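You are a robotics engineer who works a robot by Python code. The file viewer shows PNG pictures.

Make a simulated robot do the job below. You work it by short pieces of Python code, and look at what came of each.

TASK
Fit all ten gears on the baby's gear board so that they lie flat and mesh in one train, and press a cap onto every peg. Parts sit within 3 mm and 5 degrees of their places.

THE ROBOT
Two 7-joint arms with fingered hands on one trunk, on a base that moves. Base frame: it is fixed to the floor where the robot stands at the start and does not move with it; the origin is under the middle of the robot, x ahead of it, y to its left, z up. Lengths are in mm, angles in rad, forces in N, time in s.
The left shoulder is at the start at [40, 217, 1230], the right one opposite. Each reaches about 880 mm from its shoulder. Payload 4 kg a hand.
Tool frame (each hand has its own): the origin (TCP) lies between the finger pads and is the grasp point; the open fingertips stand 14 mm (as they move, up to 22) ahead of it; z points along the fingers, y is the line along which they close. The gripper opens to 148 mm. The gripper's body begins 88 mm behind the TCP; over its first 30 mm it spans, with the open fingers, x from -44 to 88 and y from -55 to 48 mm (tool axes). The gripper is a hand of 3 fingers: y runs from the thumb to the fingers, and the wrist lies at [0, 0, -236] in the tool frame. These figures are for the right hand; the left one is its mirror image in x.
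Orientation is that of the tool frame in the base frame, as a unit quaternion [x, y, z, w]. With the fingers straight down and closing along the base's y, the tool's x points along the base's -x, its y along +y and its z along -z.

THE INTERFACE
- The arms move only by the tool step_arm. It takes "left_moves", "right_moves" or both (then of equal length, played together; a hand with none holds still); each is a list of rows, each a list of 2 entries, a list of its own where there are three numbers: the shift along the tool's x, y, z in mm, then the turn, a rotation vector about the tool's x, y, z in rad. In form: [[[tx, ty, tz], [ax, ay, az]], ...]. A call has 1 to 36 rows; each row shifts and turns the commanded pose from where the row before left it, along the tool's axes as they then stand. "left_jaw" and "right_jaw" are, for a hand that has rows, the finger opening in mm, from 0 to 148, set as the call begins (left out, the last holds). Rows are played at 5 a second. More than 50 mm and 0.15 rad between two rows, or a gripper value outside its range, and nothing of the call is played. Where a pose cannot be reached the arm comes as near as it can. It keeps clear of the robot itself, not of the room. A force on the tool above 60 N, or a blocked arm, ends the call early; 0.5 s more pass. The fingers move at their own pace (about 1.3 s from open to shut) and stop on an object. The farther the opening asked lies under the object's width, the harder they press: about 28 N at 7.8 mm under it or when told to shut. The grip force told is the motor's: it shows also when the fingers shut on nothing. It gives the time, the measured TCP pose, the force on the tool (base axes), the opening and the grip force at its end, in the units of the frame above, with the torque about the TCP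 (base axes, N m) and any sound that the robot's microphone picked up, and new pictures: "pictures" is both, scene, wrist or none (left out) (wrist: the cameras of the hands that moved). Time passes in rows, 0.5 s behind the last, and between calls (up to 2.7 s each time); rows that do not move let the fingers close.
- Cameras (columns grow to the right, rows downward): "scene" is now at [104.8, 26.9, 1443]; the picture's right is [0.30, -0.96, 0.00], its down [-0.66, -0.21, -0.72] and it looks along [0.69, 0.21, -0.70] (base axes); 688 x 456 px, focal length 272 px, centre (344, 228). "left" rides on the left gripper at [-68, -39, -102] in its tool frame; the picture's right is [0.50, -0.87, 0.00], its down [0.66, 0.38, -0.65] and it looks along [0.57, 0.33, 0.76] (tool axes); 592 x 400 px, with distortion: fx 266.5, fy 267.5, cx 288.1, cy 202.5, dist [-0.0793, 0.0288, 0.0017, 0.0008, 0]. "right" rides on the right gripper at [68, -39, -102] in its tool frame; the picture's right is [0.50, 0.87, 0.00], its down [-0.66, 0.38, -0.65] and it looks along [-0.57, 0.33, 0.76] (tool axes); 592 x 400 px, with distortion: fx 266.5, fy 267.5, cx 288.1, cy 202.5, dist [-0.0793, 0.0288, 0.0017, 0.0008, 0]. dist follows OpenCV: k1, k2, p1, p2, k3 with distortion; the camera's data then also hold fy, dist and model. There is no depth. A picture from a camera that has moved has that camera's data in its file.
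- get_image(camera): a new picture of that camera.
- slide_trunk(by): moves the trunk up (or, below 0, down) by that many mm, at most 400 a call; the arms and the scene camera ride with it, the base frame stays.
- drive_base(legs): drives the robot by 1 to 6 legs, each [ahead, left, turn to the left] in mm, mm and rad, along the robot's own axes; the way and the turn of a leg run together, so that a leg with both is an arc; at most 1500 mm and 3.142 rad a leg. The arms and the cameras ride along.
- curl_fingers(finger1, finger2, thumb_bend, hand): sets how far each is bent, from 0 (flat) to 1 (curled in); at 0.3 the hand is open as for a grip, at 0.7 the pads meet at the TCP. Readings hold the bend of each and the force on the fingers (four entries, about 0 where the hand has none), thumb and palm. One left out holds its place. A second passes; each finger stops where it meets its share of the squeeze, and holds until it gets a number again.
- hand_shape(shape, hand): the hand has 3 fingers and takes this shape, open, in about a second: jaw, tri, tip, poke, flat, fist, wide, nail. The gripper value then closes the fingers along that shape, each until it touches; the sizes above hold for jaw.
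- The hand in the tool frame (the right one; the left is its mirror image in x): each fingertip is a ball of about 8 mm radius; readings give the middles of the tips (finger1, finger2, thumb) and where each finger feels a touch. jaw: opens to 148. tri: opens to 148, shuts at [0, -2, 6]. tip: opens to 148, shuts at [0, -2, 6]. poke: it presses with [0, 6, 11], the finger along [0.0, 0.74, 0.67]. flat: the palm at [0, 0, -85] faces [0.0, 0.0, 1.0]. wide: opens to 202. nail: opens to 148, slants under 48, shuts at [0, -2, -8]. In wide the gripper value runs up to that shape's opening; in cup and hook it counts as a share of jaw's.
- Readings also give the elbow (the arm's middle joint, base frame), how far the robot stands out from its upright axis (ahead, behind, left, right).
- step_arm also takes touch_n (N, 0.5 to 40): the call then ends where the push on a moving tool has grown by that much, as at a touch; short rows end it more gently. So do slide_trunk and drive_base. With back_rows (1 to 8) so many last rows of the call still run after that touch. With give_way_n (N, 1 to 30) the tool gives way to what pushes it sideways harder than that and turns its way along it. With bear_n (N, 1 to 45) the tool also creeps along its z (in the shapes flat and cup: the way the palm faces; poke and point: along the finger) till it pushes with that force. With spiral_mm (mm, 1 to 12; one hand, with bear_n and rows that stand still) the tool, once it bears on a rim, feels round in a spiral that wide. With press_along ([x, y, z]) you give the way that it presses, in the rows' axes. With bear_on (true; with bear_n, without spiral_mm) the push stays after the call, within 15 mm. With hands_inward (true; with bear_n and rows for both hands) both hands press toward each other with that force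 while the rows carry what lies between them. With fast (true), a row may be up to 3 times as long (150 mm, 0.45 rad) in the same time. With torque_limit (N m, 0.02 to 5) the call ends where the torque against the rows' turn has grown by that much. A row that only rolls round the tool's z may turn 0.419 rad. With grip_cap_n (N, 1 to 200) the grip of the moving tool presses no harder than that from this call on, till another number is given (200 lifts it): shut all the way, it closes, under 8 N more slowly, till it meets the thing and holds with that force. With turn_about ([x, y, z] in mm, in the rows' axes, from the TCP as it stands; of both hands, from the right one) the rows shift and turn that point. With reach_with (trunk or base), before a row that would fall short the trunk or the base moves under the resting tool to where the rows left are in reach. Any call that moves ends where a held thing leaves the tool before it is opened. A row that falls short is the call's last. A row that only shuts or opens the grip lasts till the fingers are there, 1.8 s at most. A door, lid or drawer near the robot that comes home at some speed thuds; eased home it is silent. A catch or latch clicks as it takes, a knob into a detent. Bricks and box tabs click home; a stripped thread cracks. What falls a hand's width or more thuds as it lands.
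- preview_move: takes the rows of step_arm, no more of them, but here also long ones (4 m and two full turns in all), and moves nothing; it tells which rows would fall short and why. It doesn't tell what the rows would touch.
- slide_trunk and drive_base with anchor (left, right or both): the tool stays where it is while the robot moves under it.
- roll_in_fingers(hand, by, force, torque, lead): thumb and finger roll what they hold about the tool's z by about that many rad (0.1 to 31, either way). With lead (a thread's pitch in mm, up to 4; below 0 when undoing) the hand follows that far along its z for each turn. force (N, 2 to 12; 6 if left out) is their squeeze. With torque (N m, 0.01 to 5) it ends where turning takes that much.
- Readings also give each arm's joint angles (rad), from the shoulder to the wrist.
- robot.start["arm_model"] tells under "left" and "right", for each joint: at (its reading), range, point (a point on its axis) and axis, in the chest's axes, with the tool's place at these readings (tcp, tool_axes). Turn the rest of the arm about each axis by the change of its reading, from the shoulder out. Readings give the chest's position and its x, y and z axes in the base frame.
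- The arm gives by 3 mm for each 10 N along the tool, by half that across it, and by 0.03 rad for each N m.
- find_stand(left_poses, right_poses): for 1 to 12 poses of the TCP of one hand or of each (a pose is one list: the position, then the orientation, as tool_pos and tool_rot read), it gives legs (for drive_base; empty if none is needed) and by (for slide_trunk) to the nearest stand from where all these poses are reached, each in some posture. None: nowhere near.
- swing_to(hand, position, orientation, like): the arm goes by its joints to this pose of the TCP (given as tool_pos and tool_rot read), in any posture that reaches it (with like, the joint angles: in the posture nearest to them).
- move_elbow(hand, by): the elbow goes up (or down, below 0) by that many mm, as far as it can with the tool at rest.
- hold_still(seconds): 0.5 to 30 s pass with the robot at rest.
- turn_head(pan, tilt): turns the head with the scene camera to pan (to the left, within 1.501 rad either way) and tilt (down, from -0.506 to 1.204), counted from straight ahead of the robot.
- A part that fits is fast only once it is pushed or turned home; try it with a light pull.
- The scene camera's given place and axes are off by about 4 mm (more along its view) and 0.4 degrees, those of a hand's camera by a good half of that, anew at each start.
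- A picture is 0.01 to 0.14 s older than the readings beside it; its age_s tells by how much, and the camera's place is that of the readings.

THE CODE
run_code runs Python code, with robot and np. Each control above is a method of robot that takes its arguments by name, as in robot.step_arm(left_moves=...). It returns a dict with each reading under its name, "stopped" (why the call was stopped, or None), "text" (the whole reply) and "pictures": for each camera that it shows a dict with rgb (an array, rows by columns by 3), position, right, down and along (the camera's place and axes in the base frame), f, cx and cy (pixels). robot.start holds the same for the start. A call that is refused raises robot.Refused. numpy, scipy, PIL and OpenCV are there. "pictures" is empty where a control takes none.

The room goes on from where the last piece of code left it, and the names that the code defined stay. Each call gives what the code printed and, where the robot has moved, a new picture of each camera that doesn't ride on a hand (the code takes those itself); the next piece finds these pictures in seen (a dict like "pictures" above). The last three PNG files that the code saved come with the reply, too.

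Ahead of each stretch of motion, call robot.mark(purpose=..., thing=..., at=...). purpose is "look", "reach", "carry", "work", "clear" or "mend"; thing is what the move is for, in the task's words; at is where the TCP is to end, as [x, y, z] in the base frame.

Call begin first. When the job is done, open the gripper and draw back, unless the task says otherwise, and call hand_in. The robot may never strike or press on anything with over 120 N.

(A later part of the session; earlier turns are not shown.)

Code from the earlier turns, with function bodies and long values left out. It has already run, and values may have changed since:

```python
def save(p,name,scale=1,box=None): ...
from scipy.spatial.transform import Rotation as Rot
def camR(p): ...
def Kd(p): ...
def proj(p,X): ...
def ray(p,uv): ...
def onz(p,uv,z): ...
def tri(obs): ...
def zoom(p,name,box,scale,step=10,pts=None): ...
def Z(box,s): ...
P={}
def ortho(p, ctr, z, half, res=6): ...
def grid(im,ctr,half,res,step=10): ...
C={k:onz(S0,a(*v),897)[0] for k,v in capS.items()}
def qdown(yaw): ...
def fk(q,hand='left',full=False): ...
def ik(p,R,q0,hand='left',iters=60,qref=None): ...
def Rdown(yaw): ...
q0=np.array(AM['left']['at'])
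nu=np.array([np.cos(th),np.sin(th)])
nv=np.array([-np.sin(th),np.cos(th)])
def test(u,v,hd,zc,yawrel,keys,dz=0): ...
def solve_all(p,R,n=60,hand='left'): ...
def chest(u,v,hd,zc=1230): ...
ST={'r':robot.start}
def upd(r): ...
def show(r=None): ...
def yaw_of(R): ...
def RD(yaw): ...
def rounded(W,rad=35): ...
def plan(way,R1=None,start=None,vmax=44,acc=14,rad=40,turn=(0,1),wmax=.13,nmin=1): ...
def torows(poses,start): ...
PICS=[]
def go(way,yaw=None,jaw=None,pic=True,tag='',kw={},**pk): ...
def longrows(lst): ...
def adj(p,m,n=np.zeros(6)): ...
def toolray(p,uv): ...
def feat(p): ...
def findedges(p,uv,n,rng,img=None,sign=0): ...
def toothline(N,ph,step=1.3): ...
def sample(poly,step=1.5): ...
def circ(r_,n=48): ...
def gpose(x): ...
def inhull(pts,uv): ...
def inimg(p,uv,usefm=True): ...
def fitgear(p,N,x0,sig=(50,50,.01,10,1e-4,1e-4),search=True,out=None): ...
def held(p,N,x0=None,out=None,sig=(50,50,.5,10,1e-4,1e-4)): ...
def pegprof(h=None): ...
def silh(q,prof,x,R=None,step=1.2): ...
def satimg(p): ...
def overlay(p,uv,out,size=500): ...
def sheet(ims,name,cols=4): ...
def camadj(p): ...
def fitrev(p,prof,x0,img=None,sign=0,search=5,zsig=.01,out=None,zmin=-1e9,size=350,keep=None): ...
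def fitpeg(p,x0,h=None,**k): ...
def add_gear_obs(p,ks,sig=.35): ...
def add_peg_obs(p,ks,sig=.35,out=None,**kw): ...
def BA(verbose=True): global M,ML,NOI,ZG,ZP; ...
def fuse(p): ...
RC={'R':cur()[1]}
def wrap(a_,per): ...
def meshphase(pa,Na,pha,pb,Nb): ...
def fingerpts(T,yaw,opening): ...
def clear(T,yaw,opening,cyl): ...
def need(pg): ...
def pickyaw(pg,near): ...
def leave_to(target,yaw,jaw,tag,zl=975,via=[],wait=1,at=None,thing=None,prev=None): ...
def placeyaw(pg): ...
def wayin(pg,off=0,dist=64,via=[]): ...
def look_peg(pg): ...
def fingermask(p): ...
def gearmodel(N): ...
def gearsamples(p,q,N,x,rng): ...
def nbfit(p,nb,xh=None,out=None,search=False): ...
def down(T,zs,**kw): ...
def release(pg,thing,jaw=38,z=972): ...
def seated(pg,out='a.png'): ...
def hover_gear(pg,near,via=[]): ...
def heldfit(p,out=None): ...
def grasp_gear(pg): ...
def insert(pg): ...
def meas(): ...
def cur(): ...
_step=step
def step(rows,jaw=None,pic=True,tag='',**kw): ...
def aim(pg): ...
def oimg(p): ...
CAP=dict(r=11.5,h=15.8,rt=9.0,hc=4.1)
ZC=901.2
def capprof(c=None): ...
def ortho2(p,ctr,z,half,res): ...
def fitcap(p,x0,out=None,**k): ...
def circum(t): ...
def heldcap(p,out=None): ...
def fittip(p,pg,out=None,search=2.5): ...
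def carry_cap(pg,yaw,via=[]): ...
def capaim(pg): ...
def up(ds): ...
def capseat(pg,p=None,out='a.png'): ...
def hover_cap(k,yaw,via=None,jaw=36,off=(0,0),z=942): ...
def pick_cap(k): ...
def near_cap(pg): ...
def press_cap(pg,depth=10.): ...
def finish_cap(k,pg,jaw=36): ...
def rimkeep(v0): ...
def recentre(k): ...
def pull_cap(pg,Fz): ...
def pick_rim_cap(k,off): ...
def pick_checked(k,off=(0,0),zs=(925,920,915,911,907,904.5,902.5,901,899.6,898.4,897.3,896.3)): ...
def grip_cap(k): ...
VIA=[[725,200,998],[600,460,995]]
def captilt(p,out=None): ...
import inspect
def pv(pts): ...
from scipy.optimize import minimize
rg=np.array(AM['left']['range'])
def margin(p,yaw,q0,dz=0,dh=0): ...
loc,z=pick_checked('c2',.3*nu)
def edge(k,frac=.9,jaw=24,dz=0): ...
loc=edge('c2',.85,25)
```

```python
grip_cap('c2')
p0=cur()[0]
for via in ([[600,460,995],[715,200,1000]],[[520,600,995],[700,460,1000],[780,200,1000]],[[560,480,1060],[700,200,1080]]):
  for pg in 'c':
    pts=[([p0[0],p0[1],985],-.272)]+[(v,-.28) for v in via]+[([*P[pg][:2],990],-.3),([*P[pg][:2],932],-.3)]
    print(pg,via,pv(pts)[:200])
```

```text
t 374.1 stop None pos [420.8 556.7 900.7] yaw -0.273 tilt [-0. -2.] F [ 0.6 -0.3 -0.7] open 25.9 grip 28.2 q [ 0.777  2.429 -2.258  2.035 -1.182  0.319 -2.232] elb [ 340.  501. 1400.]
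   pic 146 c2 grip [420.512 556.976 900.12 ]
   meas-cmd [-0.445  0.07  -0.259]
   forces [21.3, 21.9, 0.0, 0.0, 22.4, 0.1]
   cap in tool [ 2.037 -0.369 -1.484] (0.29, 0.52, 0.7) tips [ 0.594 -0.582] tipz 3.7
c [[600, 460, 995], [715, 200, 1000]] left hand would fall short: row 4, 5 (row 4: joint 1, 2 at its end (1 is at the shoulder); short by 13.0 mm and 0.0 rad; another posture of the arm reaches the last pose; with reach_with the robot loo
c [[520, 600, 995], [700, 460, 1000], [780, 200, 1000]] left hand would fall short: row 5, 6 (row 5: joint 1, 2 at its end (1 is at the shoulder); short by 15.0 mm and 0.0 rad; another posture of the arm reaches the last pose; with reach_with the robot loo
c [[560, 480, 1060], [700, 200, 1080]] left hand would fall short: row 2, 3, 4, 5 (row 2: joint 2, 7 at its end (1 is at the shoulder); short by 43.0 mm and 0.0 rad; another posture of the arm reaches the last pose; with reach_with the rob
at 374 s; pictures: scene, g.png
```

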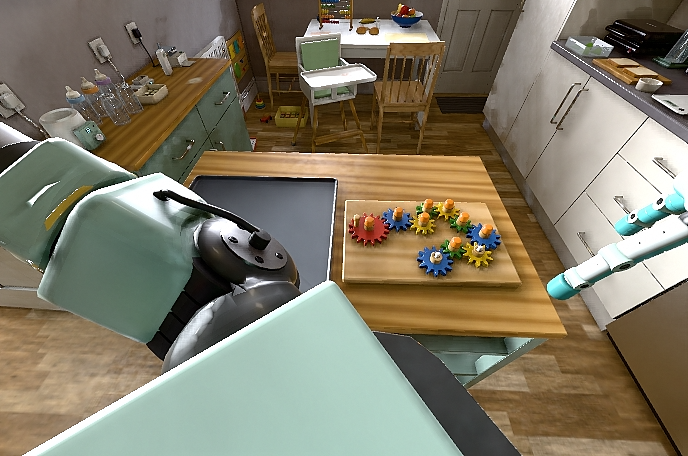

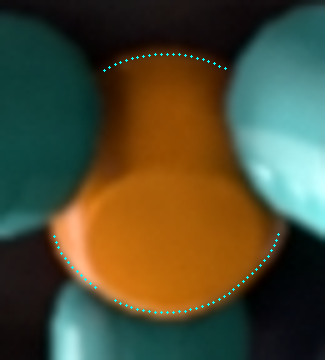

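```python
r=ST['r']; ch=np.array(r['chest position']); Rc=np.array(r['chest axes']).T; qn=np.array(r['left_joint angles'])
def ikw(p,yaw,q0):
    pt=Rc.T@(np.array(p)-ch); Rt=Rc.T@RD(yaw).as_matrix()
    def eq(x):
        pp,RR=fk(x); return np.r_[(pp-pt)/100,Rot.from_matrix(Rt@RR.T).as_rotvec()]
    s=minimize(lambda x:np.sum((x-q0)**2),np.clip(q0,rg[:,0]+.05,rg[:,1]-.05),bounds=[(a+.05,b-.05) for a,b in rg],constraints=[{'type':'eq','fun':eq}],method='SLSQP',options={'maxiter':200})
    return s.x,np.abs(eq(s.x)).max()
def jpath(q0,q1,n=9):
    for s in np.linspace(0,1,n):
        p,R,pts,_=fk(q0+(q1-q0)*s,full=True); print('    ',round(s,2),(ch+Rc@p).round(),'toolz',(Rc@R)[:,2].round(2),'elb',(ch+Rc@pts[3]).round())
like=np.array([1.3,0.7,-1.2,1.55,-2.5,2.15,-1.0])
q1,e=ikw([*P['c'][:2],1020],-.3,like); print(q1,e)
for st in ([420,557,1000],[600,460,1010],[700,260,1010]):
    q0,e=ikw(st,-.272,qn if st[0]<650 else q0); print(st,q0,e); jpath(q0,q1)
```

```text
[ 1.44   0.627 -1.268  1.596 -2.487  2.259 -1.048] 9.151790436590091e-14
[420, 557, 1000] [ 0.395  2.516 -2.071  2.124 -0.343  0.271 -2.952] 0.18817338744430911
     0.0 [443. 555. 989.] toolz [ 0.04  0.06 -1.  ] elb [ 383.  442. 1480.]
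     0.12 [476. 464. 916.] toolz [-0.11 -0.24 -0.96] elb [ 424.  487. 1408.]
     0.25 [499. 377. 871.] toolz [-0.31 -0.39 -0.87] elb [ 471.  503. 1333.]
     0.38 [527. 300. 845.] toolz [-0.49 -0.37 -0.79] elb [ 524.  490. 1263.]
     0.5 [566. 226. 833.] toolz [-0.56 -0.24 -0.79] elb [ 577.  450. 1207.]
     0.62 [616. 145. 840.] toolz [-0.52 -0.1  -0.85] elb [ 625.  387. 1170.]
     0.75 [664.  53. 873.] toolz [-0.38  0.   -0.92] elb [ 663.  308. 1157.]
     0.88 [697. -46. 935.] toolz [-0.19  0.03 -0.98] elb [ 685.  220. 1166.]
     1.0 [ 699. -142. 1020.] toolz [ 0. -0. -1.] elb [ 687.  131. 1196.]
[600, 460, 1010] [ 0.371  2.417 -1.439  2.061 -1.082  0.695 -1.98 ] 9.343722240373609e-11
     0.0 [ 600.  460. 1010.] toolz [ 0. -0. -1.] elb [ 427.  444. 1465.]
     0.12 [606. 412. 950.] toolz [-0.13 -0.11 -0.99] elb [ 460.  481. 1394.]
     0.25 [620. 354. 905.] toolz [-0.24 -0.16 -0.96] elb [ 500.  492. 1322.]
     0.38 [642. 286. 875.] toolz [-0.31 -0.15 -0.94] elb [ 544.  476. 1256.]
     0.5 [668. 208. 864.] toolz [-0.33 -0.12 -0.94] elb [ 590.  436. 1203.]
     0.62 [694. 123. 873.] toolz [-0.3  -0.07 -0.95] elb [ 633.  375. 1169.]
     0.75 [712.  33. 904.] toolz [-0.23 -0.03 -0.97] elb [ 666.  300. 1157.]
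     0.88 [716. -57. 954.] toolz [-0.12 -0.   -0.99] elb [ 686.  216. 1167.]
     1.0 [ 699. -142. 1020.] toolz [ 0. -0. -1.] elb [ 687.  131. 1196.]
[700, 260, 1010] [-0.269  2.445 -0.666  2.09  -0.895  0.575 -1.49 ] 1.7628281057113782e-11
     0.0 [ 700.  260. 1010.] toolz [ 0. -0. -1.] elb [ 557.  315. 1479.]
     0.12 [688. 278. 986.] toolz [-0.08 -0.1  -0.99] elb [ 546.  396. 1429.]
     0.25 [677. 271. 950.] toolz [-0.16 -0.19 -0.97] elb [ 545.  447. 1357.]
     0.38 [673. 237. 913.] toolz [-0.24 -0.24 -0.94] elb [ 559.  462. 1277.]
     0.5 [677. 180. 887.] toolz [-0.3  -0.24 -0.92] elb [ 586.  441. 1205.]
     0.62 [687. 106. 881.] toolz [-0.32 -0.2  -0.92] elb [ 622.  387. 1155.]
     0.75 [698.  22. 901.] toolz [-0.29 -0.13 -0.95] elb [ 657.  310. 1135.]
     0.88 [705. -63. 948.] toolz [-0.18 -0.06 -0.98] elb [ 682.  221. 1150.]
     1.0 [ 699. -142. 1020.] toolz [ 0. -0. -1.] elb [ 687.  131. 1196.]
at 374 s; pictures: none, as the robot has not moved
```

```python
via=[[600,460,995],[712,200,1000]]
p0=cur()[0]; T=P['a'][:2]
rows,poses=plan([[p0[0],p0[1],985]]+via+[[*T,1003],[*T,988]],RD(-.3),turn=(.1,.9),rad=60)
t=robot.preview_move(left_moves=rows)['text']; print(len(rows),t[:300])
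assert t.startswith('every row')
carry_cap('a',-.3,via=via)
```

```text
22 every row is in reach
left fingertips at the last pose, as now bent (base frame): [[667.0, -46.0, 985.0], [642.0, -38.0, 984.0], [648.0, -66.0, 984.0]]
t 379.0 stop None pos [653.3 -48.6 988.6] yaw -0.299 tilt [-0. -2.] F [ 0.1 -0.3  0.5] open 26.0 grip 27.4 q [-0.857  2.56   0.49   2.046 -1.457  0.935 -0.433] elb [ 644.  163. 1412.]
   pic 147 a capover [653.718 -48.235 988.423]
   meas-cmd [-2.2    0.924  0.423]
   cap in tool [ 1.851 -0.189 -1.486] (0.8, 0.49, 0.3) tips [ 1.045 -0.849] tipz 3.2
   peg a (array([654.465, -49.071, 938.87 ]), 0.31, 0.55, 0.57) was [653.863 -48.91  938.87 ]
at 379 s; pictures: scene, a.png, l.png
```

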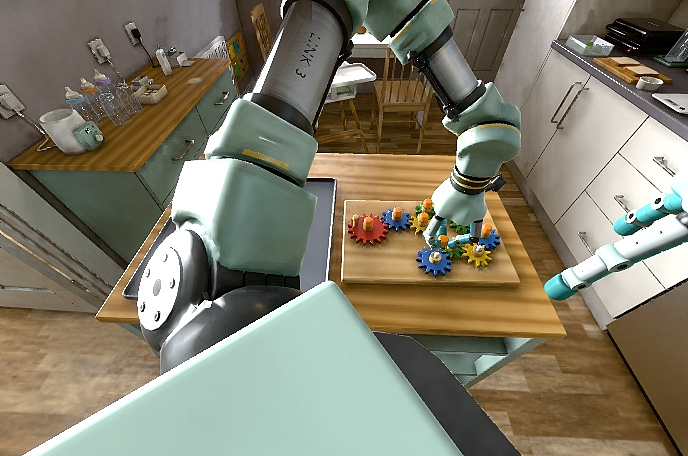

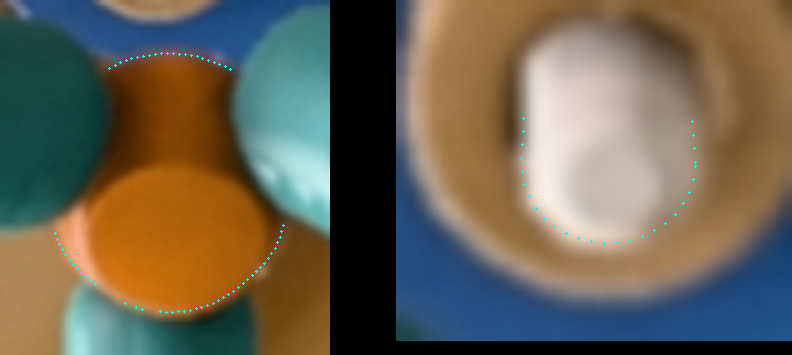

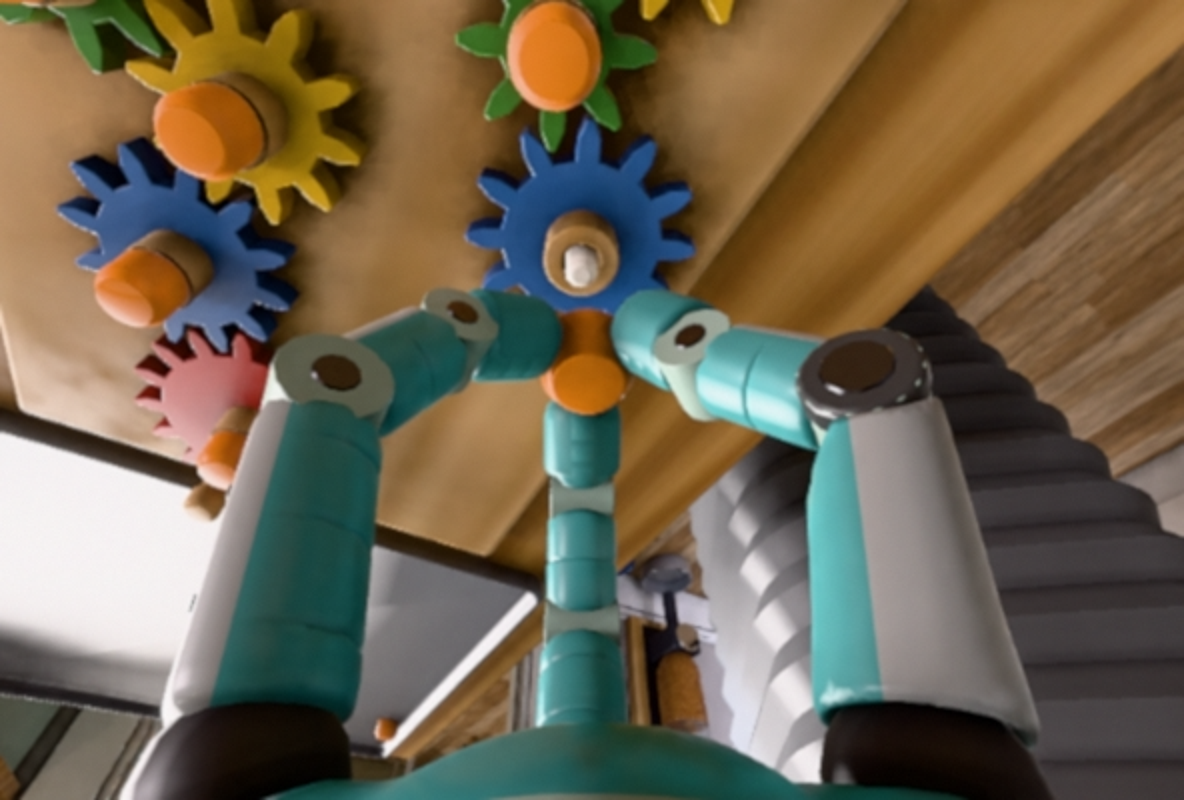

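```python
for i in (108,117,127,136,138,146,147):
    try: print(i,PICS[i]['tag'],captilt(PICS[i]))
    except Exception as ex: print(i,ex)
e=near_cap('a'); save(PICS[-1],'l.png',2)
```

```text
108 f capover (array([ 1.502, -0.188, -1.531]), array([-0.017,  0.045,  0.999]), 0.62)
117 e capover (array([ 0.609,  0.547, -2.753]), array([-0.007,  0.017,  1.   ]), 0.63)
127 d capover (array([ 1.899, -1.588, -1.572]), array([-0.022,  0.072,  0.997]), 0.54)
136 c capover (array([ 0.025,  0.423, -1.547]), array([0.021, 0.04 , 0.999]), 0.65)
138 b capover (array([ 0.39 ,  0.136, -1.778]), array([0.024, 0.015, 1.   ]), 0.58)
146 c2 grip (array([ 0.335, -2.054, -4.638]), array([-0.029,  0.058,  0.998]), 1.29)
147 a capover (array([ 1.97 , -0.8  , -1.622]), array([-0.019,  0.065,  0.998]), 0.68)
t 380.4 stop None pos [656.4 -50.3 956.7] yaw -0.299 tilt [-1. -4.] F [-0.4 -0.7 -0.2] open 26.0 grip 27.9 q [-0.991  2.503  0.581  2.025 -1.616  0.988 -0.367] elb [ 664.  168. 1375.]
   pic 148 a capnear [656.462 -50.088 956.324]
   meas-cmd [ 0.707 -1.008 -0.176]
   xy err [-0.707  1.008]
at 380 s; pictures: scene, l.png
```

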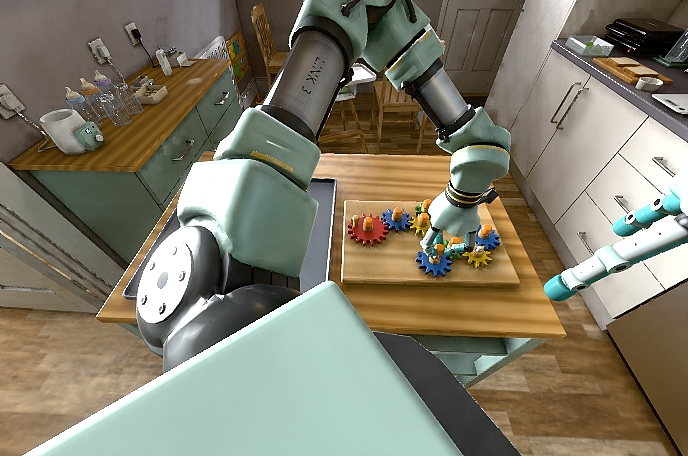

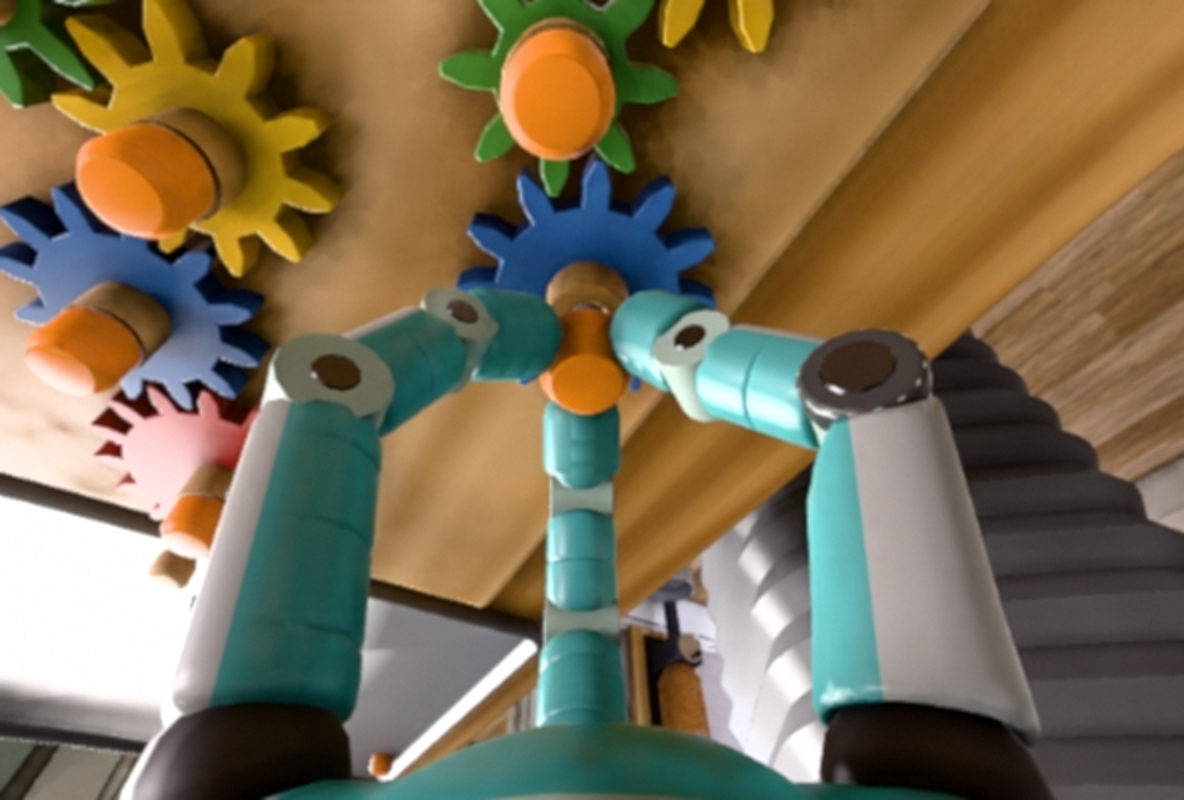

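```python
finish_cap('c2','a',jaw=34)
save(PICS[-1],'l.png',2)
```

```text
t 382.8 stop None pos [654.6 -49.8 937.9] yaw -0.301 tilt [ 1. -4.] F [-1.9  5.4 18.2] open 26.9 grip 28.5 q [-1.037  2.515  0.571  2.014 -1.649  0.948 -0.326] elb [ 668.  162. 1361.]
   >> ['heard: snap']
   pic 149 a cappress [654.97  -49.849 938.008]
   meas-cmd [-0.501 -1.579  1.431]
   snap True Fz 18.2 tipz 3.0
t 383.9 stop None pos [654.3 -48.9 939.4] yaw -0.299 tilt [-2. -2.] F [-2.2  1.6 -6.7] open 26.6 grip 28.3 q [-1.025  2.512  0.569  2.025 -1.642  0.953 -0.332] elb [ 668.  159. 1368.]
   pic 150 a cappull [654.9   -49.069 939.672]
   meas-cmd [-0.373  0.227 -2.206]
   pull [-2.35, 1.51, -5.72]
t 386.9 stop None pos [656.3 -50.4 979.6] yaw -0.299 tilt [ 1. -6.] F [-0.1  0.1  0. ] open 33.1 grip 0.1 q [-0.932  2.501  0.581  2.035 -1.567  1.019 -0.41 ] elb [ 657.  175. 1390.]
   pic 151 a clear [655.951 -50.392 979.395]
   meas-cmd [ 0.46  -0.925  1.395]
   cap on a (array([653.684, -48.963, 942.5  ]), 0.53, 1.0, 0.14) top z by peg axis 942.6 side err 0.2
at 387 s; pictures: scene, s.png, l.png
```

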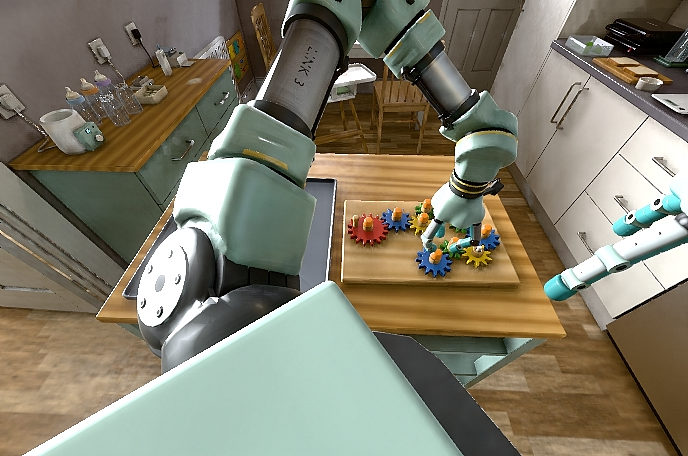

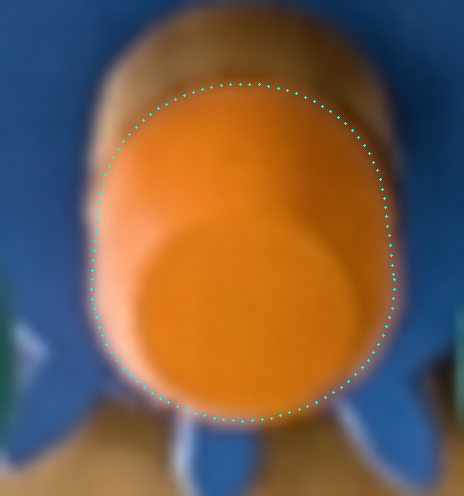

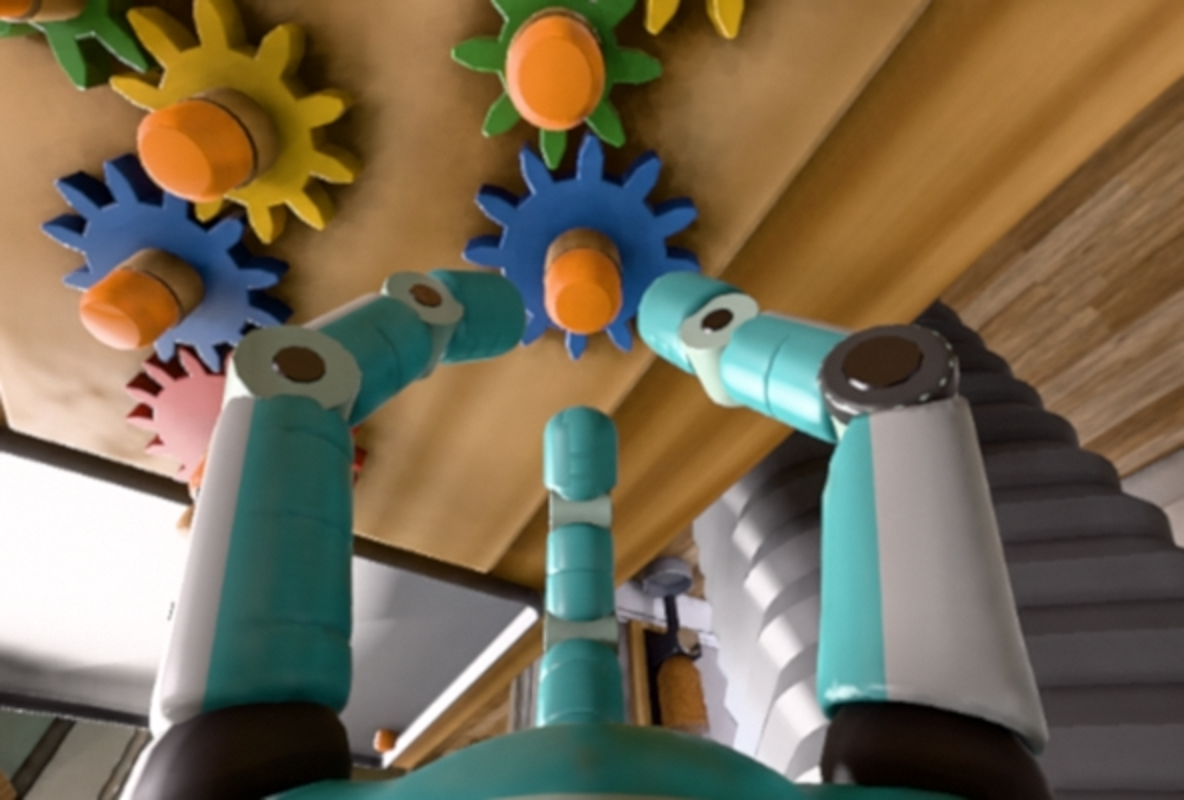

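```python
ims=[]
for i in (143,145):
    f=fitcap(PICS[i],C['c1'],search=4); print(i,f,f[0][:2]@nu)
    for z in (897,886): ims.append(ortho2(PICS[i],f[0],z,32,7))
sheet(ims[:2],'o1.png'); sheet(ims[2:],'o2.png'); print(CAP,ZC)
```

```text
143 (array([427.811, 502.847, 901.2  ]), 0.24, 1.0, 0.01) 539.2223943753694
145 (array([427.123, 503.012, 901.2  ]), 0.24, 1.0, 0.26) 538.597229649716
{'r': 11.5, 'h': 15.8, 'rt': 9.0, 'hc': 4.1} 901.2
at 387 s; pictures: o1.png, o2.png
```

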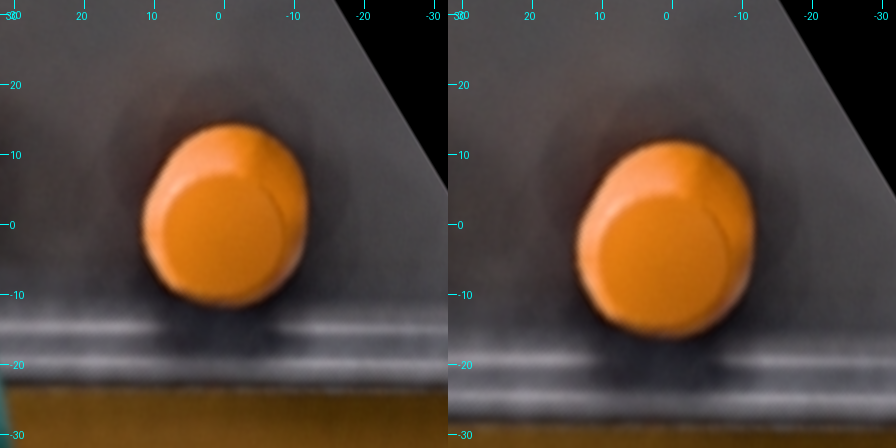

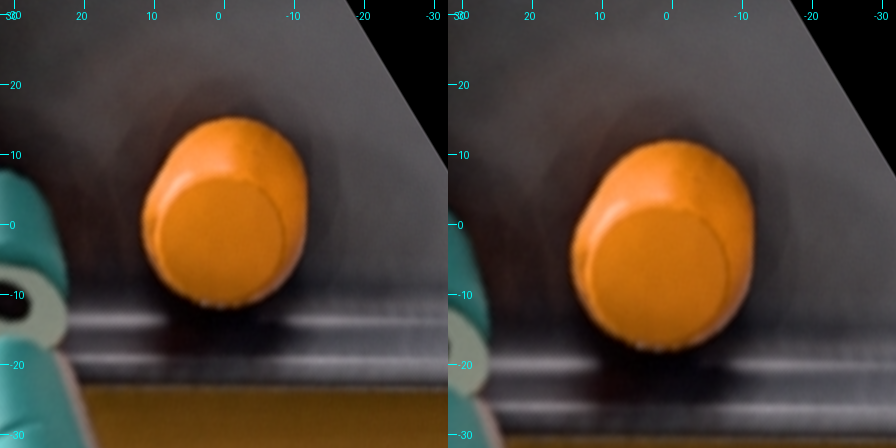

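```python
C['c1']=np.array([427.5,502.9,901.2]); off=5.8*nu
via=[[712,200,998],[600,445,995]]
p0=cur()[0]; tgt=np.r_[C['c1'][:2]+off,942]; d=tgt[:2]-p0[:2]; pre=np.r_[tgt[:2]-12*d/np.linalg.norm(d),972]
rows,poses=plan(via+[pre,tgt],RD(-.272),rad=120,turn=(0,.92))
t=robot.preview_move(left_moves=rows+[[[0,0,42],[0,0,0]]])['text']; print(len(rows),t[:400])
assert t.startswith('every row')
hover_cap('c1',-0.272,via=via,jaw=33,off=off); print(C['c1'][:2]@nu)
```

```text
19 every row is in reach
left fingertips at the last pose, as now bent (base frame): [[457.0, 510.0, 894.0], [416.0, 522.0, 894.0], [427.0, 481.0, 894.0]]
t 391.6 stop None pos [432.  504.5 941.9] yaw -0.269 tilt [ 2. -0.] F [-0.5  0.4 -0.8] open 33.5 grip 0.2 q [ 0.597  2.491 -2.098  2.25  -1.377  0.278 -1.909] elb [ 355.  473. 1445.]
   pic 152 c1 hover [432.173 503.701 941.099]
   meas-cmd [-0.946 -0.639 -0.901]
   seen c1 (array([428.075, 503.292, 901.2  ]), 0.29, 1.0, -0.11) was [427.5 502.9 901.2]
539.5893286384144
at 392 s; pictures: scene, h.png, l.png
```

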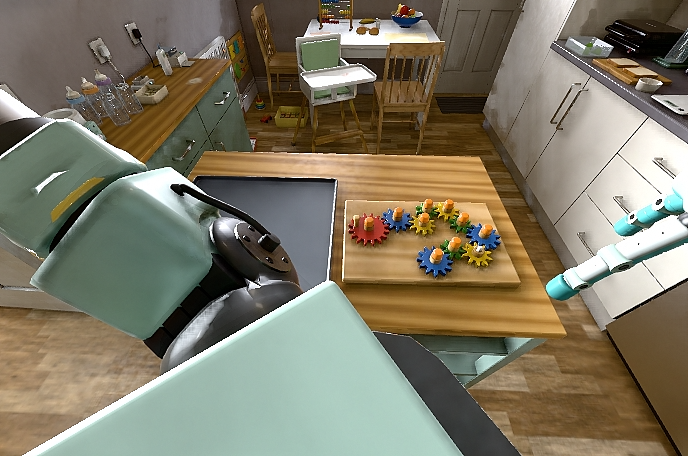

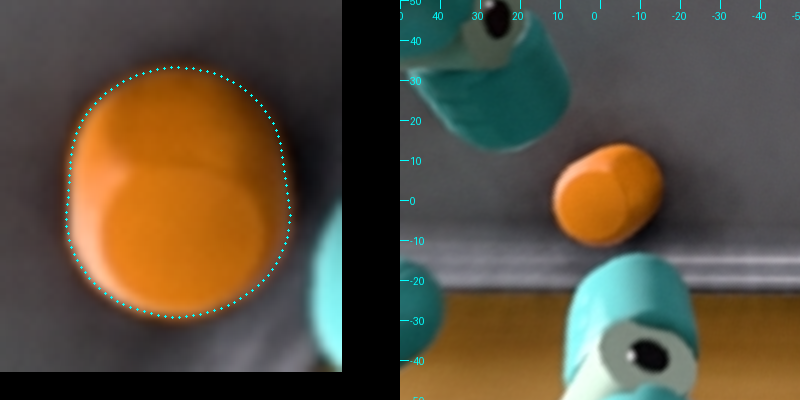

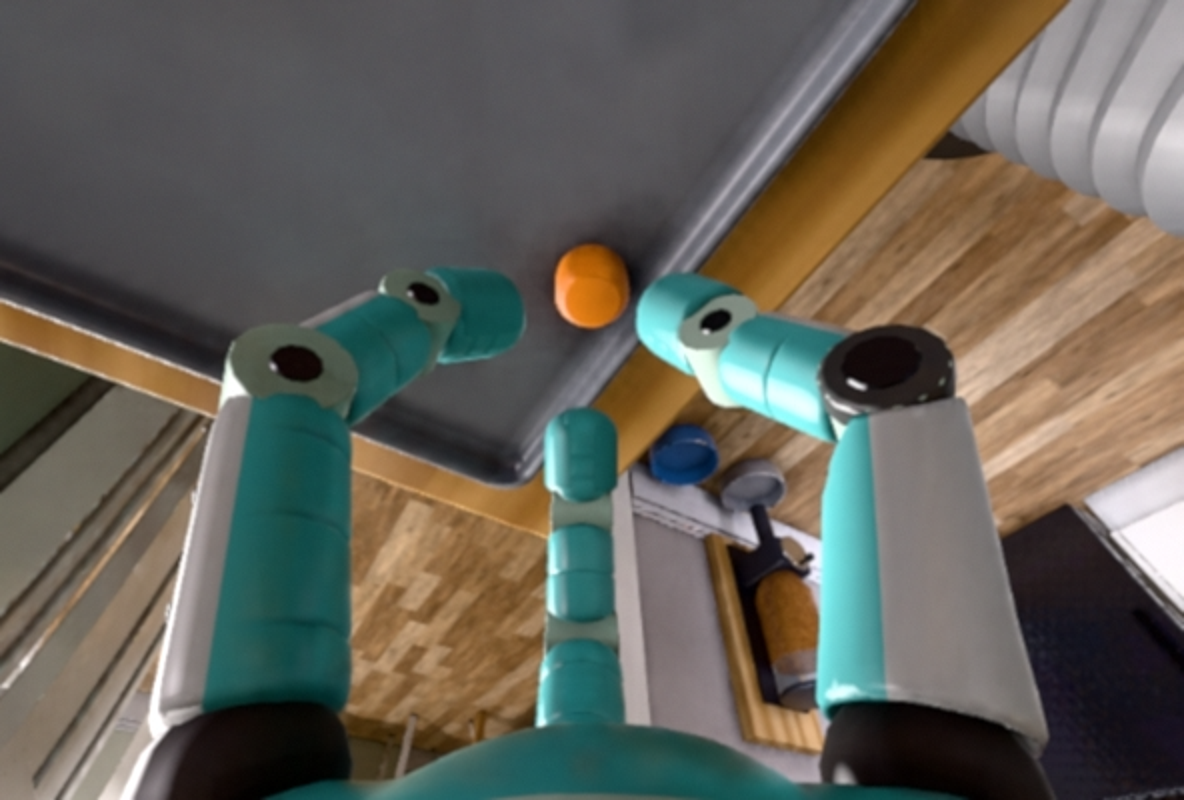

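```python
loc,z=pick_rim_cap('c1',5.6*nu); print(loc,z,(meas()[:2]-C['c1'][:2])@nu,(meas()[:2]-C['c1'][:2])@nv)
```

```text
t 393.0 stop None pos [434.4 504.7 917.9] yaw -0.269 tilt [0. 0.] F [-0.3  0.7  0.2] open 33.5 grip 0.1 q [ 0.522  2.363 -2.154  2.225 -1.424  0.091 -1.742] elb [ 401.  480. 1430.]
   pic 153 c1 low [434.219 504.693 917.374]
   meas-cmd [0.719 0.011 0.874]
   seen (array([427.701, 502.891, 901.2  ]), 0.22, 0.82, 0.03) err [-0.906 -0.211]
t 395.2 stop stopped in row 9 (left hand): the force on the tool changed by as much as was asked; the commanded pose now lies on the row's line, as far along as the tool got pos [434.5 505.2 899.7] yaw -0.269 tilt [0. 0.] F [-0.8 -0.1  1.6] open 34.3 grip 0.0 q [ 0.393  2.246 -2.171  2.21  -1.321 -0.113 -1.702] elb [ 447.  476. 1414.]
   pic 154 c1 touch [434.575 504.666 899.683]
   meas-cmd [1.263 0.184 3.383]
   cap rel [ 5.438 -3.689 -1.52 ] [0.2, 0.3, 0.0, 0.1, 0.6, 0.0]
[ 5.438 -3.689 -1.52 ] 899.6831668447884 6.553088703374674 0.5019684889339976
at 395 s; pictures: scene, l.png
```

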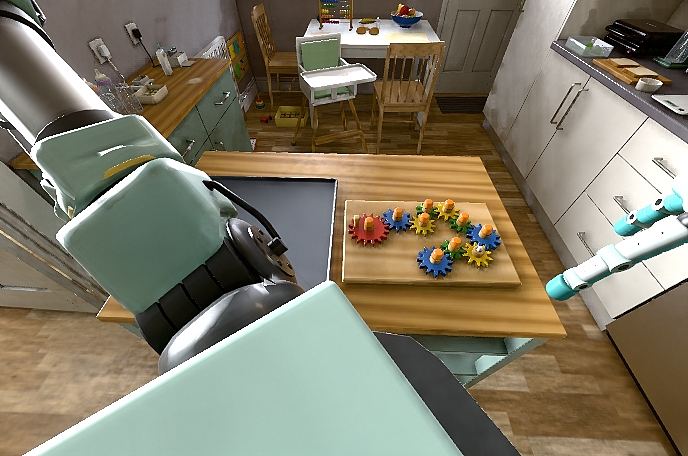

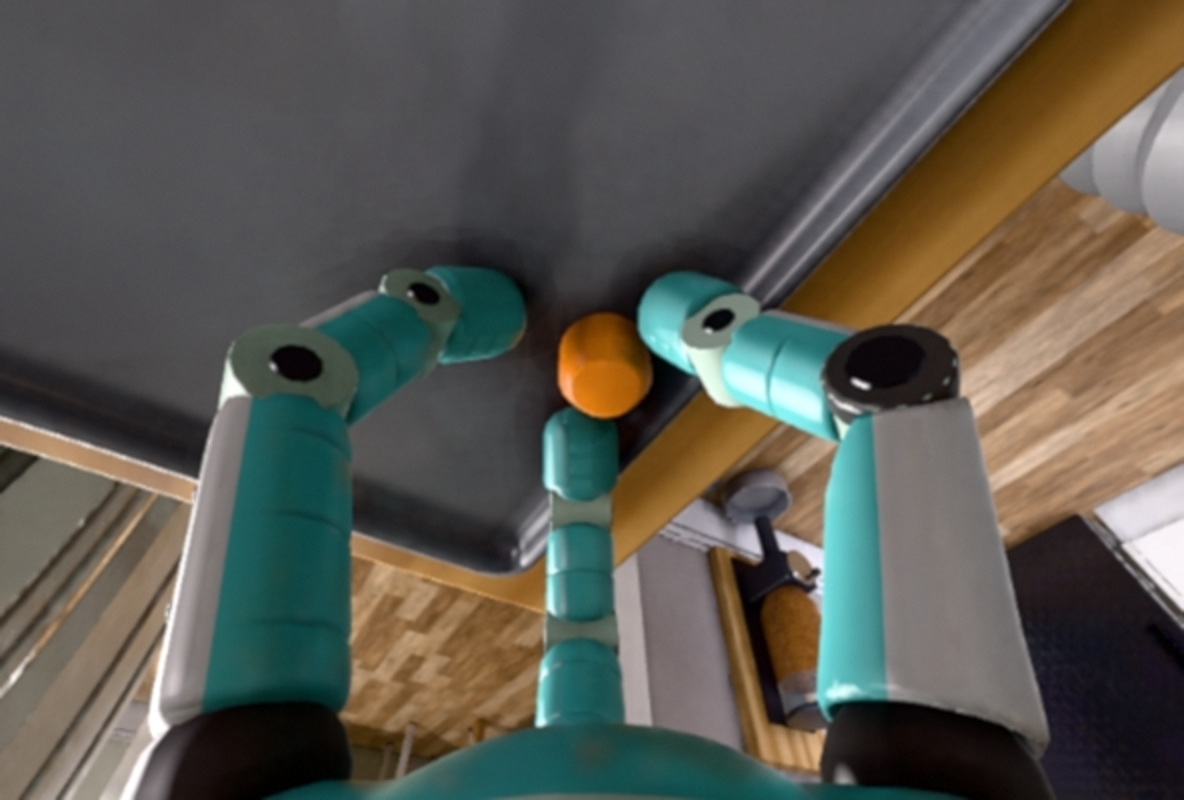

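```python
for i in list(range(92,99))+[124,125,126,144,145,154]:
    p=PICS[i]; 
    try:
        x0=p['tp'].copy(); x0[2]=901.2; f=fitcap(p,x0,search=9); loc=p['tR'].inv().apply(f[0]-p['tp'])
    except Exception as ex: loc=None
    print(i,p['tag'],p['tp'],'loc',loc,'rho',np.hypot(p['tips'][:,0],p['tips'][:,1]).round(1), p['tips'][:,2])
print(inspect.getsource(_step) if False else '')
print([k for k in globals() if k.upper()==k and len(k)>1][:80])
```

```text
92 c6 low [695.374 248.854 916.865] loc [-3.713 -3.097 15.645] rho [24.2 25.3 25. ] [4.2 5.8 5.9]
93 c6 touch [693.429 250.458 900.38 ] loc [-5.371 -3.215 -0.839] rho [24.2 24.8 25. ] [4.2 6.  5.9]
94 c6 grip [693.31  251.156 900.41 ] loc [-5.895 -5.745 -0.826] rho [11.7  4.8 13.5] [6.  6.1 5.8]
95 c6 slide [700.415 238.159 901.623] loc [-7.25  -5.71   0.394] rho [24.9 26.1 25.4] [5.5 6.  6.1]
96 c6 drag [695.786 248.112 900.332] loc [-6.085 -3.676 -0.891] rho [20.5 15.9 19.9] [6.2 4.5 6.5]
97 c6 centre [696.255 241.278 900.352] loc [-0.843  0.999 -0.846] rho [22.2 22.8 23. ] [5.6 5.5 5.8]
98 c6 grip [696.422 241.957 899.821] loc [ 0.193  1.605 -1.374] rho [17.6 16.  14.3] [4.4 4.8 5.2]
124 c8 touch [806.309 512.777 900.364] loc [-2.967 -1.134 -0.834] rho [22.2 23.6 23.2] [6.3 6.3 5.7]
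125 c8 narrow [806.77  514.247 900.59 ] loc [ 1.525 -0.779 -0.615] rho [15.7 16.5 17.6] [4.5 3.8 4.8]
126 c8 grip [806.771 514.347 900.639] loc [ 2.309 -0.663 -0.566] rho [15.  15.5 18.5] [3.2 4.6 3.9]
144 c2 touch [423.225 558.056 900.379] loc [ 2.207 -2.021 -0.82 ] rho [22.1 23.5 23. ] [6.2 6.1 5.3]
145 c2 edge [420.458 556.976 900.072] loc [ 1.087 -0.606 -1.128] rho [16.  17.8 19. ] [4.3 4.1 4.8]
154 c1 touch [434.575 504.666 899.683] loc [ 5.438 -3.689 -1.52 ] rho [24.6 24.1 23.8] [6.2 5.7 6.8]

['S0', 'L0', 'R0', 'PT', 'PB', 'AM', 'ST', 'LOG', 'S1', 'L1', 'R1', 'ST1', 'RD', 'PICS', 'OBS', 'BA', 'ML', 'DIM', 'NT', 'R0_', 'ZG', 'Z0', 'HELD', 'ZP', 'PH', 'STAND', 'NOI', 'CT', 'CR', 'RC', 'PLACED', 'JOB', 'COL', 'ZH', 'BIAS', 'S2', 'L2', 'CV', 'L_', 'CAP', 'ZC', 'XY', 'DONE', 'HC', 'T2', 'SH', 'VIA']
at 395 s; pictures: none, as the robot has not moved
```

```python
p0,R0_=cur()
robot.mark(purpose='work',thing='cap',at=[float(x) for x in np.r_[p0[:2]+9*nu,p0[2]]])
poses=[(p0+[0,0,.3],R0_),(p0+[0,0,.3],R0_)]+[(np.r_[p0[:2]+s*nu,p0[2]+.4],R0_) for s in (2.5,6,9)]
r=step(torows(poses,(p0,R0_)),jaw=25,tag='c1 drag'); p=PICS[-1]; print(r['left_finger forces'])
ims=[]; f=fitcap(p,np.r_[C['c1'][:2]+8*nu,901.2],search=6,out=ims); loc=p['tR'].inv().apply(f[0]-p['tp']); print(f,loc,f[0][:2]@nu); save(p,'l.png',2)
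```

```text
t 397.0 stop None pos [442.2 508.5 901.2] yaw -0.269 tilt [ 2. -0.] F [-0.5 -0.4  0.6] open 27.6 grip 6.9 q [ 0.464  2.278 -2.154  2.19  -1.381 -0.005 -1.698] elb [ 429.  481. 1415.]
   pic 155 c1 drag [442.432 508.547 900.792]
   meas-cmd [-0.861  1.648  0.709]
[0.1, 2.6, 0.0, 0.0, 2.6, 0.0]
(array([436.498, 508.147, 901.2  ]), 0.15, 0.64, 0.8) [ 5.614 -1.962 -0.417] 548.9537627951656
at 397 s; pictures: scene, l.png
```

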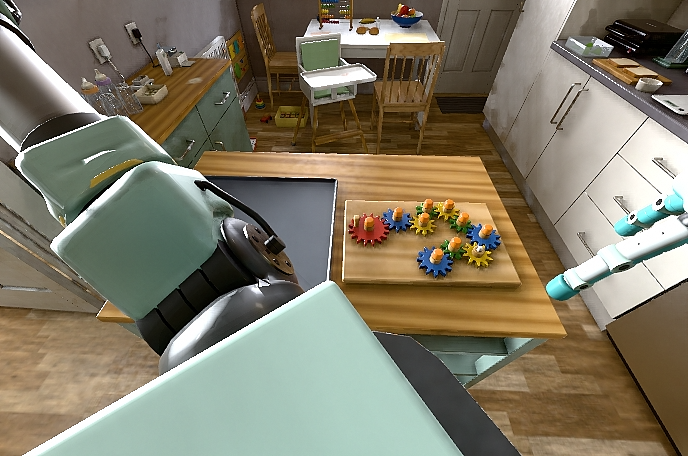

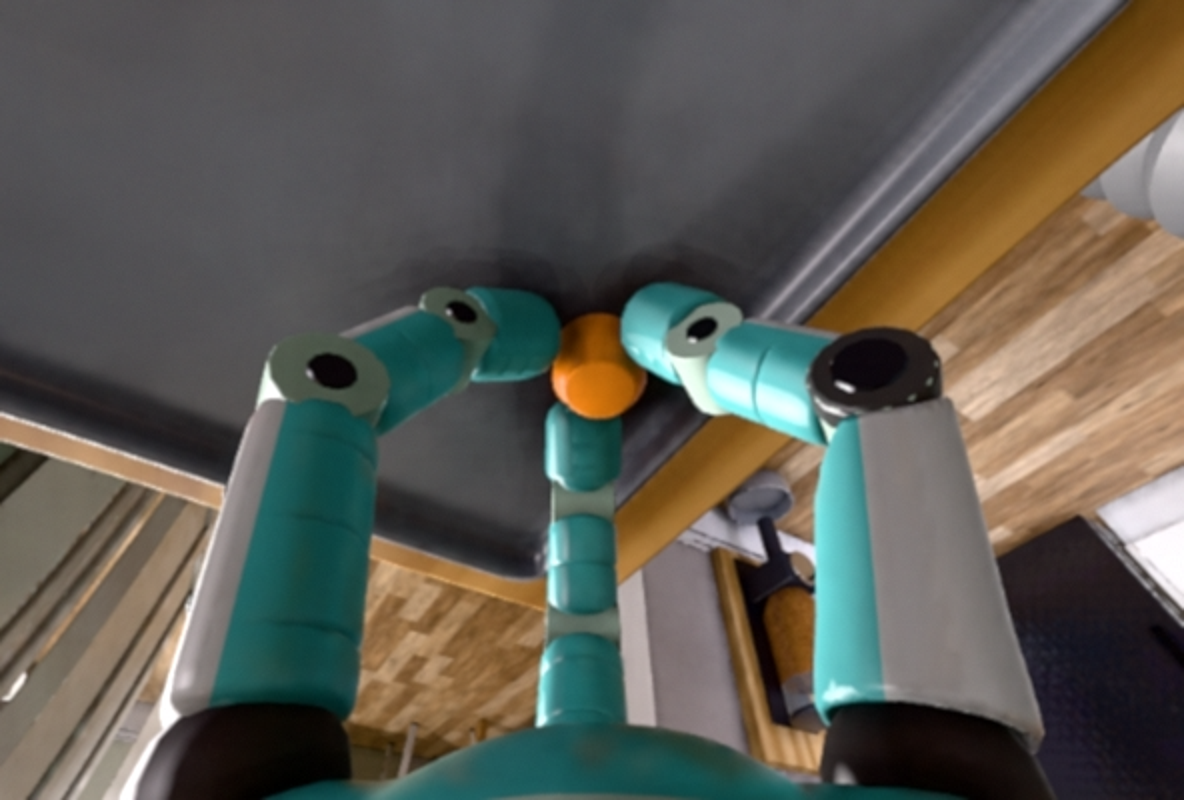

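```python
C['c1']=f[0]
robot.mark(purpose='reach',thing='cap',at=[float(C['c1'][0]),float(C['c1'][1]),900.])
RC['p']=.5*RC['p']+.5*meas()
loc=recentre('c1'); print(meas(), ST['r']['left_finger forces']); save(PICS[-1],'l.png',2)
```

```text
t 398.6 stop None pos [436.3 507.7 899.6] yaw -0.269 tilt [ 2. -0.] F [-0.4 -0.2 -0.5] open 30.4 grip 0.1 q [ 0.436  2.265 -2.171  2.199 -1.365 -0.056 -1.693] elb [ 436.  480. 1416.]
   pic 156 c1 centre [436.345 507.91  900.192]
   meas-cmd [-0.304  0.051  0.048]
   cap rel [ 5.335 -2.391 -1.02 ] (0.3, 0.68, 0.3)
[436.345 507.91  900.192] [0.0, 0.1, 0.0, 0.1, 0.1, 0.0]
at 399 s; pictures: scene, l.png
```

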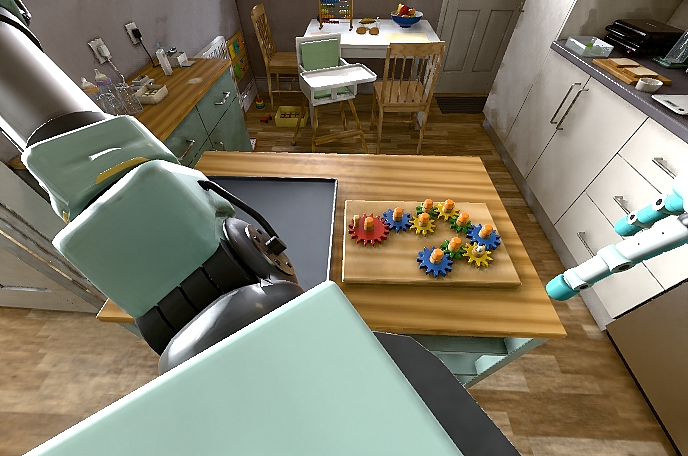

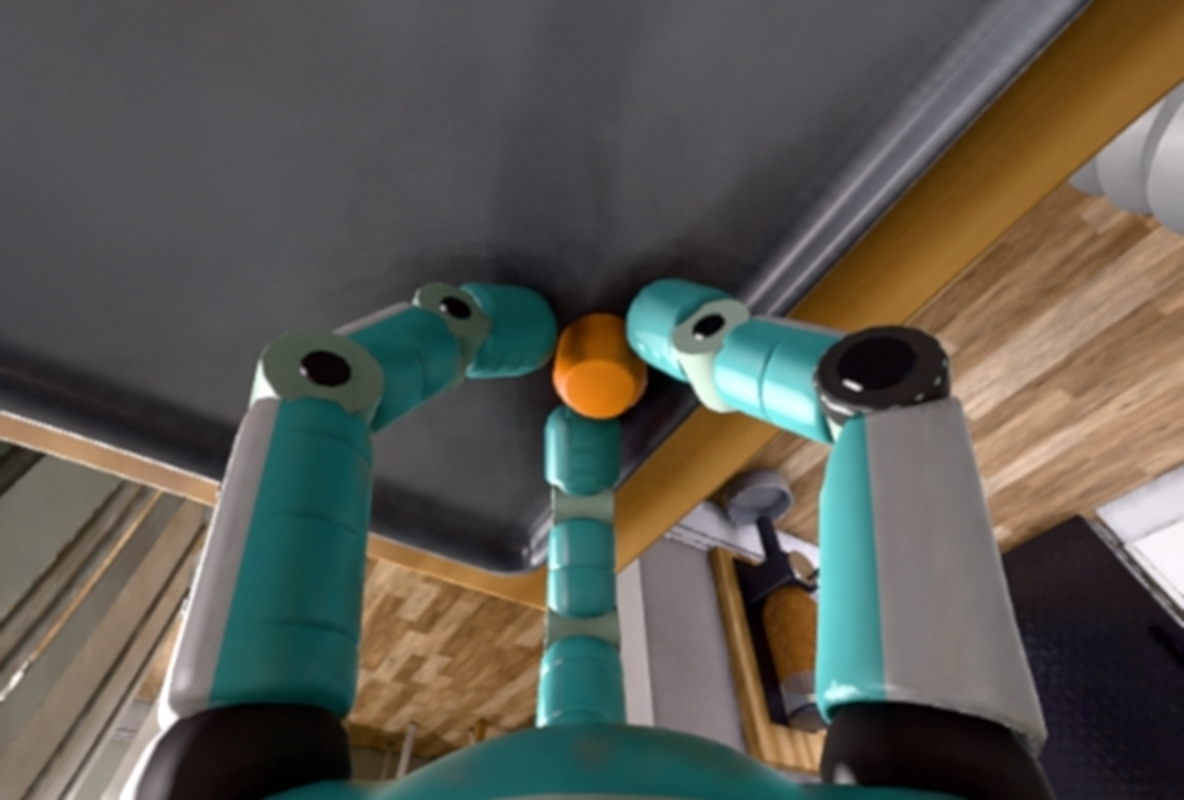

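```python
for i in (154,155,156):
    p=PICS[i]; print(i,p['tips'].tolist(),'rho',np.hypot(p['tips'][:,0],p['tips'][:,1]).round(1),'cc',circum(p['tips']))
print(ST['r']['text'][:900])
ims=[]; p=PICS[-1]; f=fitcap(p,p['tp']+p['tR'].apply([5.3,-2.4,-1]),search=2,out=ims,size=400); print(f,f[0][:2]@nu); C['c1']=f[0]; ims.append(ortho2(p,f[0],897,32,7)); sheet(ims,'h.png')
loc=p['tR'].inv().apply(f[0]-p['tp']); print(np.linalg.norm(p['tips'][:,:2]-loc[:2],axis=1))
```

```text
154 [[-21.1, 12.6, 6.2], [21.2, 11.4, 5.7], [0.4, -23.8, 6.8]] rho [24.6 24.1 23.8] cc [-0.281  0.348]
155 [[-12.9, 7.5, 3.6], [16.4, 9.6, 5.0], [0.5, -20.2, 5.6]] rho [14.9 19.  20.2] cc [ 2.516 -2.134]
156 [[-15.2, 8.1, 4.1], [18.7, 10.1, 5.3], [-0.8, -20.7, 5.1]] rho [17.2 21.3 20.7] cc [ 2.353 -1.123]
time_s: 398.6
left_tool_pos: [436.3, 507.7, 899.6]
left_tool_rot: [0.134, 0.991, 0.0, 0.001]
left_contact_force: [-0.4, -0.2, -0.5]
left_torque: [0.03, -0.01, 0.01]
left_opening: 30.4
left_grasp_force: 0.1
left_shape: jaw
left_bend: [0.66, 0.63, 0.62]
left_finger forces: [0.0, 0.1, 0.0, 0.1, 0.1, 0.0]
left_fingertips: [[-15.2, 8.1, 4.1], [18.7, 10.1, 5.3], [-0.8, -20.7, 5.1]]
left_joint angles: [0.436, 2.265, -2.171, 2.199, -1.365, -0.056, -1.693]
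left_elbow: [435.9, 479.7, 1415.7]
right_tool_pos: [462.8, -191.6, 1199.4]
right_tool_rot: [0.342, 0.94, 0.0, -0.002]
right_contact_force: [-1.0, -0.1, 0.5]
right_torque: [-0.01, -0.02, -0.04]
right_opening: 147.8
right_grasp_force: 0.0
right_shape: jaw
right_bend: [0.3, 0.3, 0.3]
right_finger forces: [0.1, 0.1, 0.0, 0.1, 0.0, 0.0]
right_fingertips: [[71.1, 41.3, 6.1], [-70.7, 41.0, 5.1], [0.3, -81.9, 6.9]]
right_joint angles: [1.953, 0.19, -1.
(array([430.463, 506.955, 901.18 ]), 0.25, 0.72, 0.42) 542.8110415303123
[23.173 18.295 19.252]
at 399 s; pictures: h.png
```

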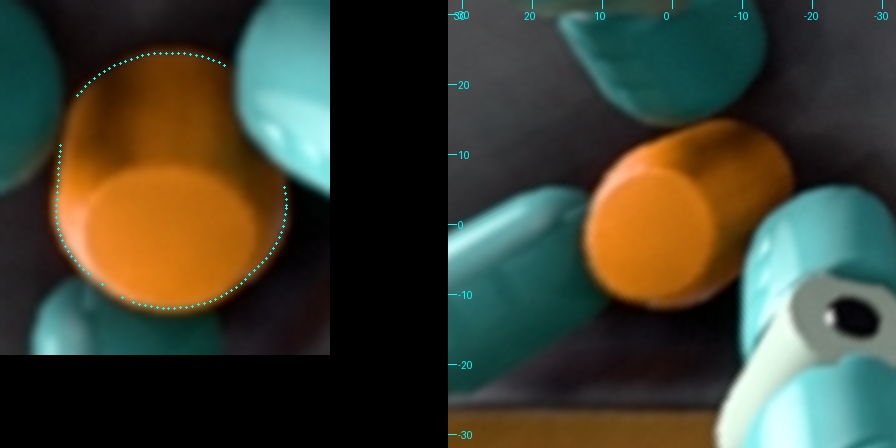

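```python
r=robot.get_image(camera='left'); q=r['pictures']['left']; save(q,'l.png',2)
print(np.abs(q['rgb'].astype(int)-PICS[-1]['rgb'].astype(int)).mean())
```

```text
2.9111782094594596
at 399 s; pictures: l.png
```

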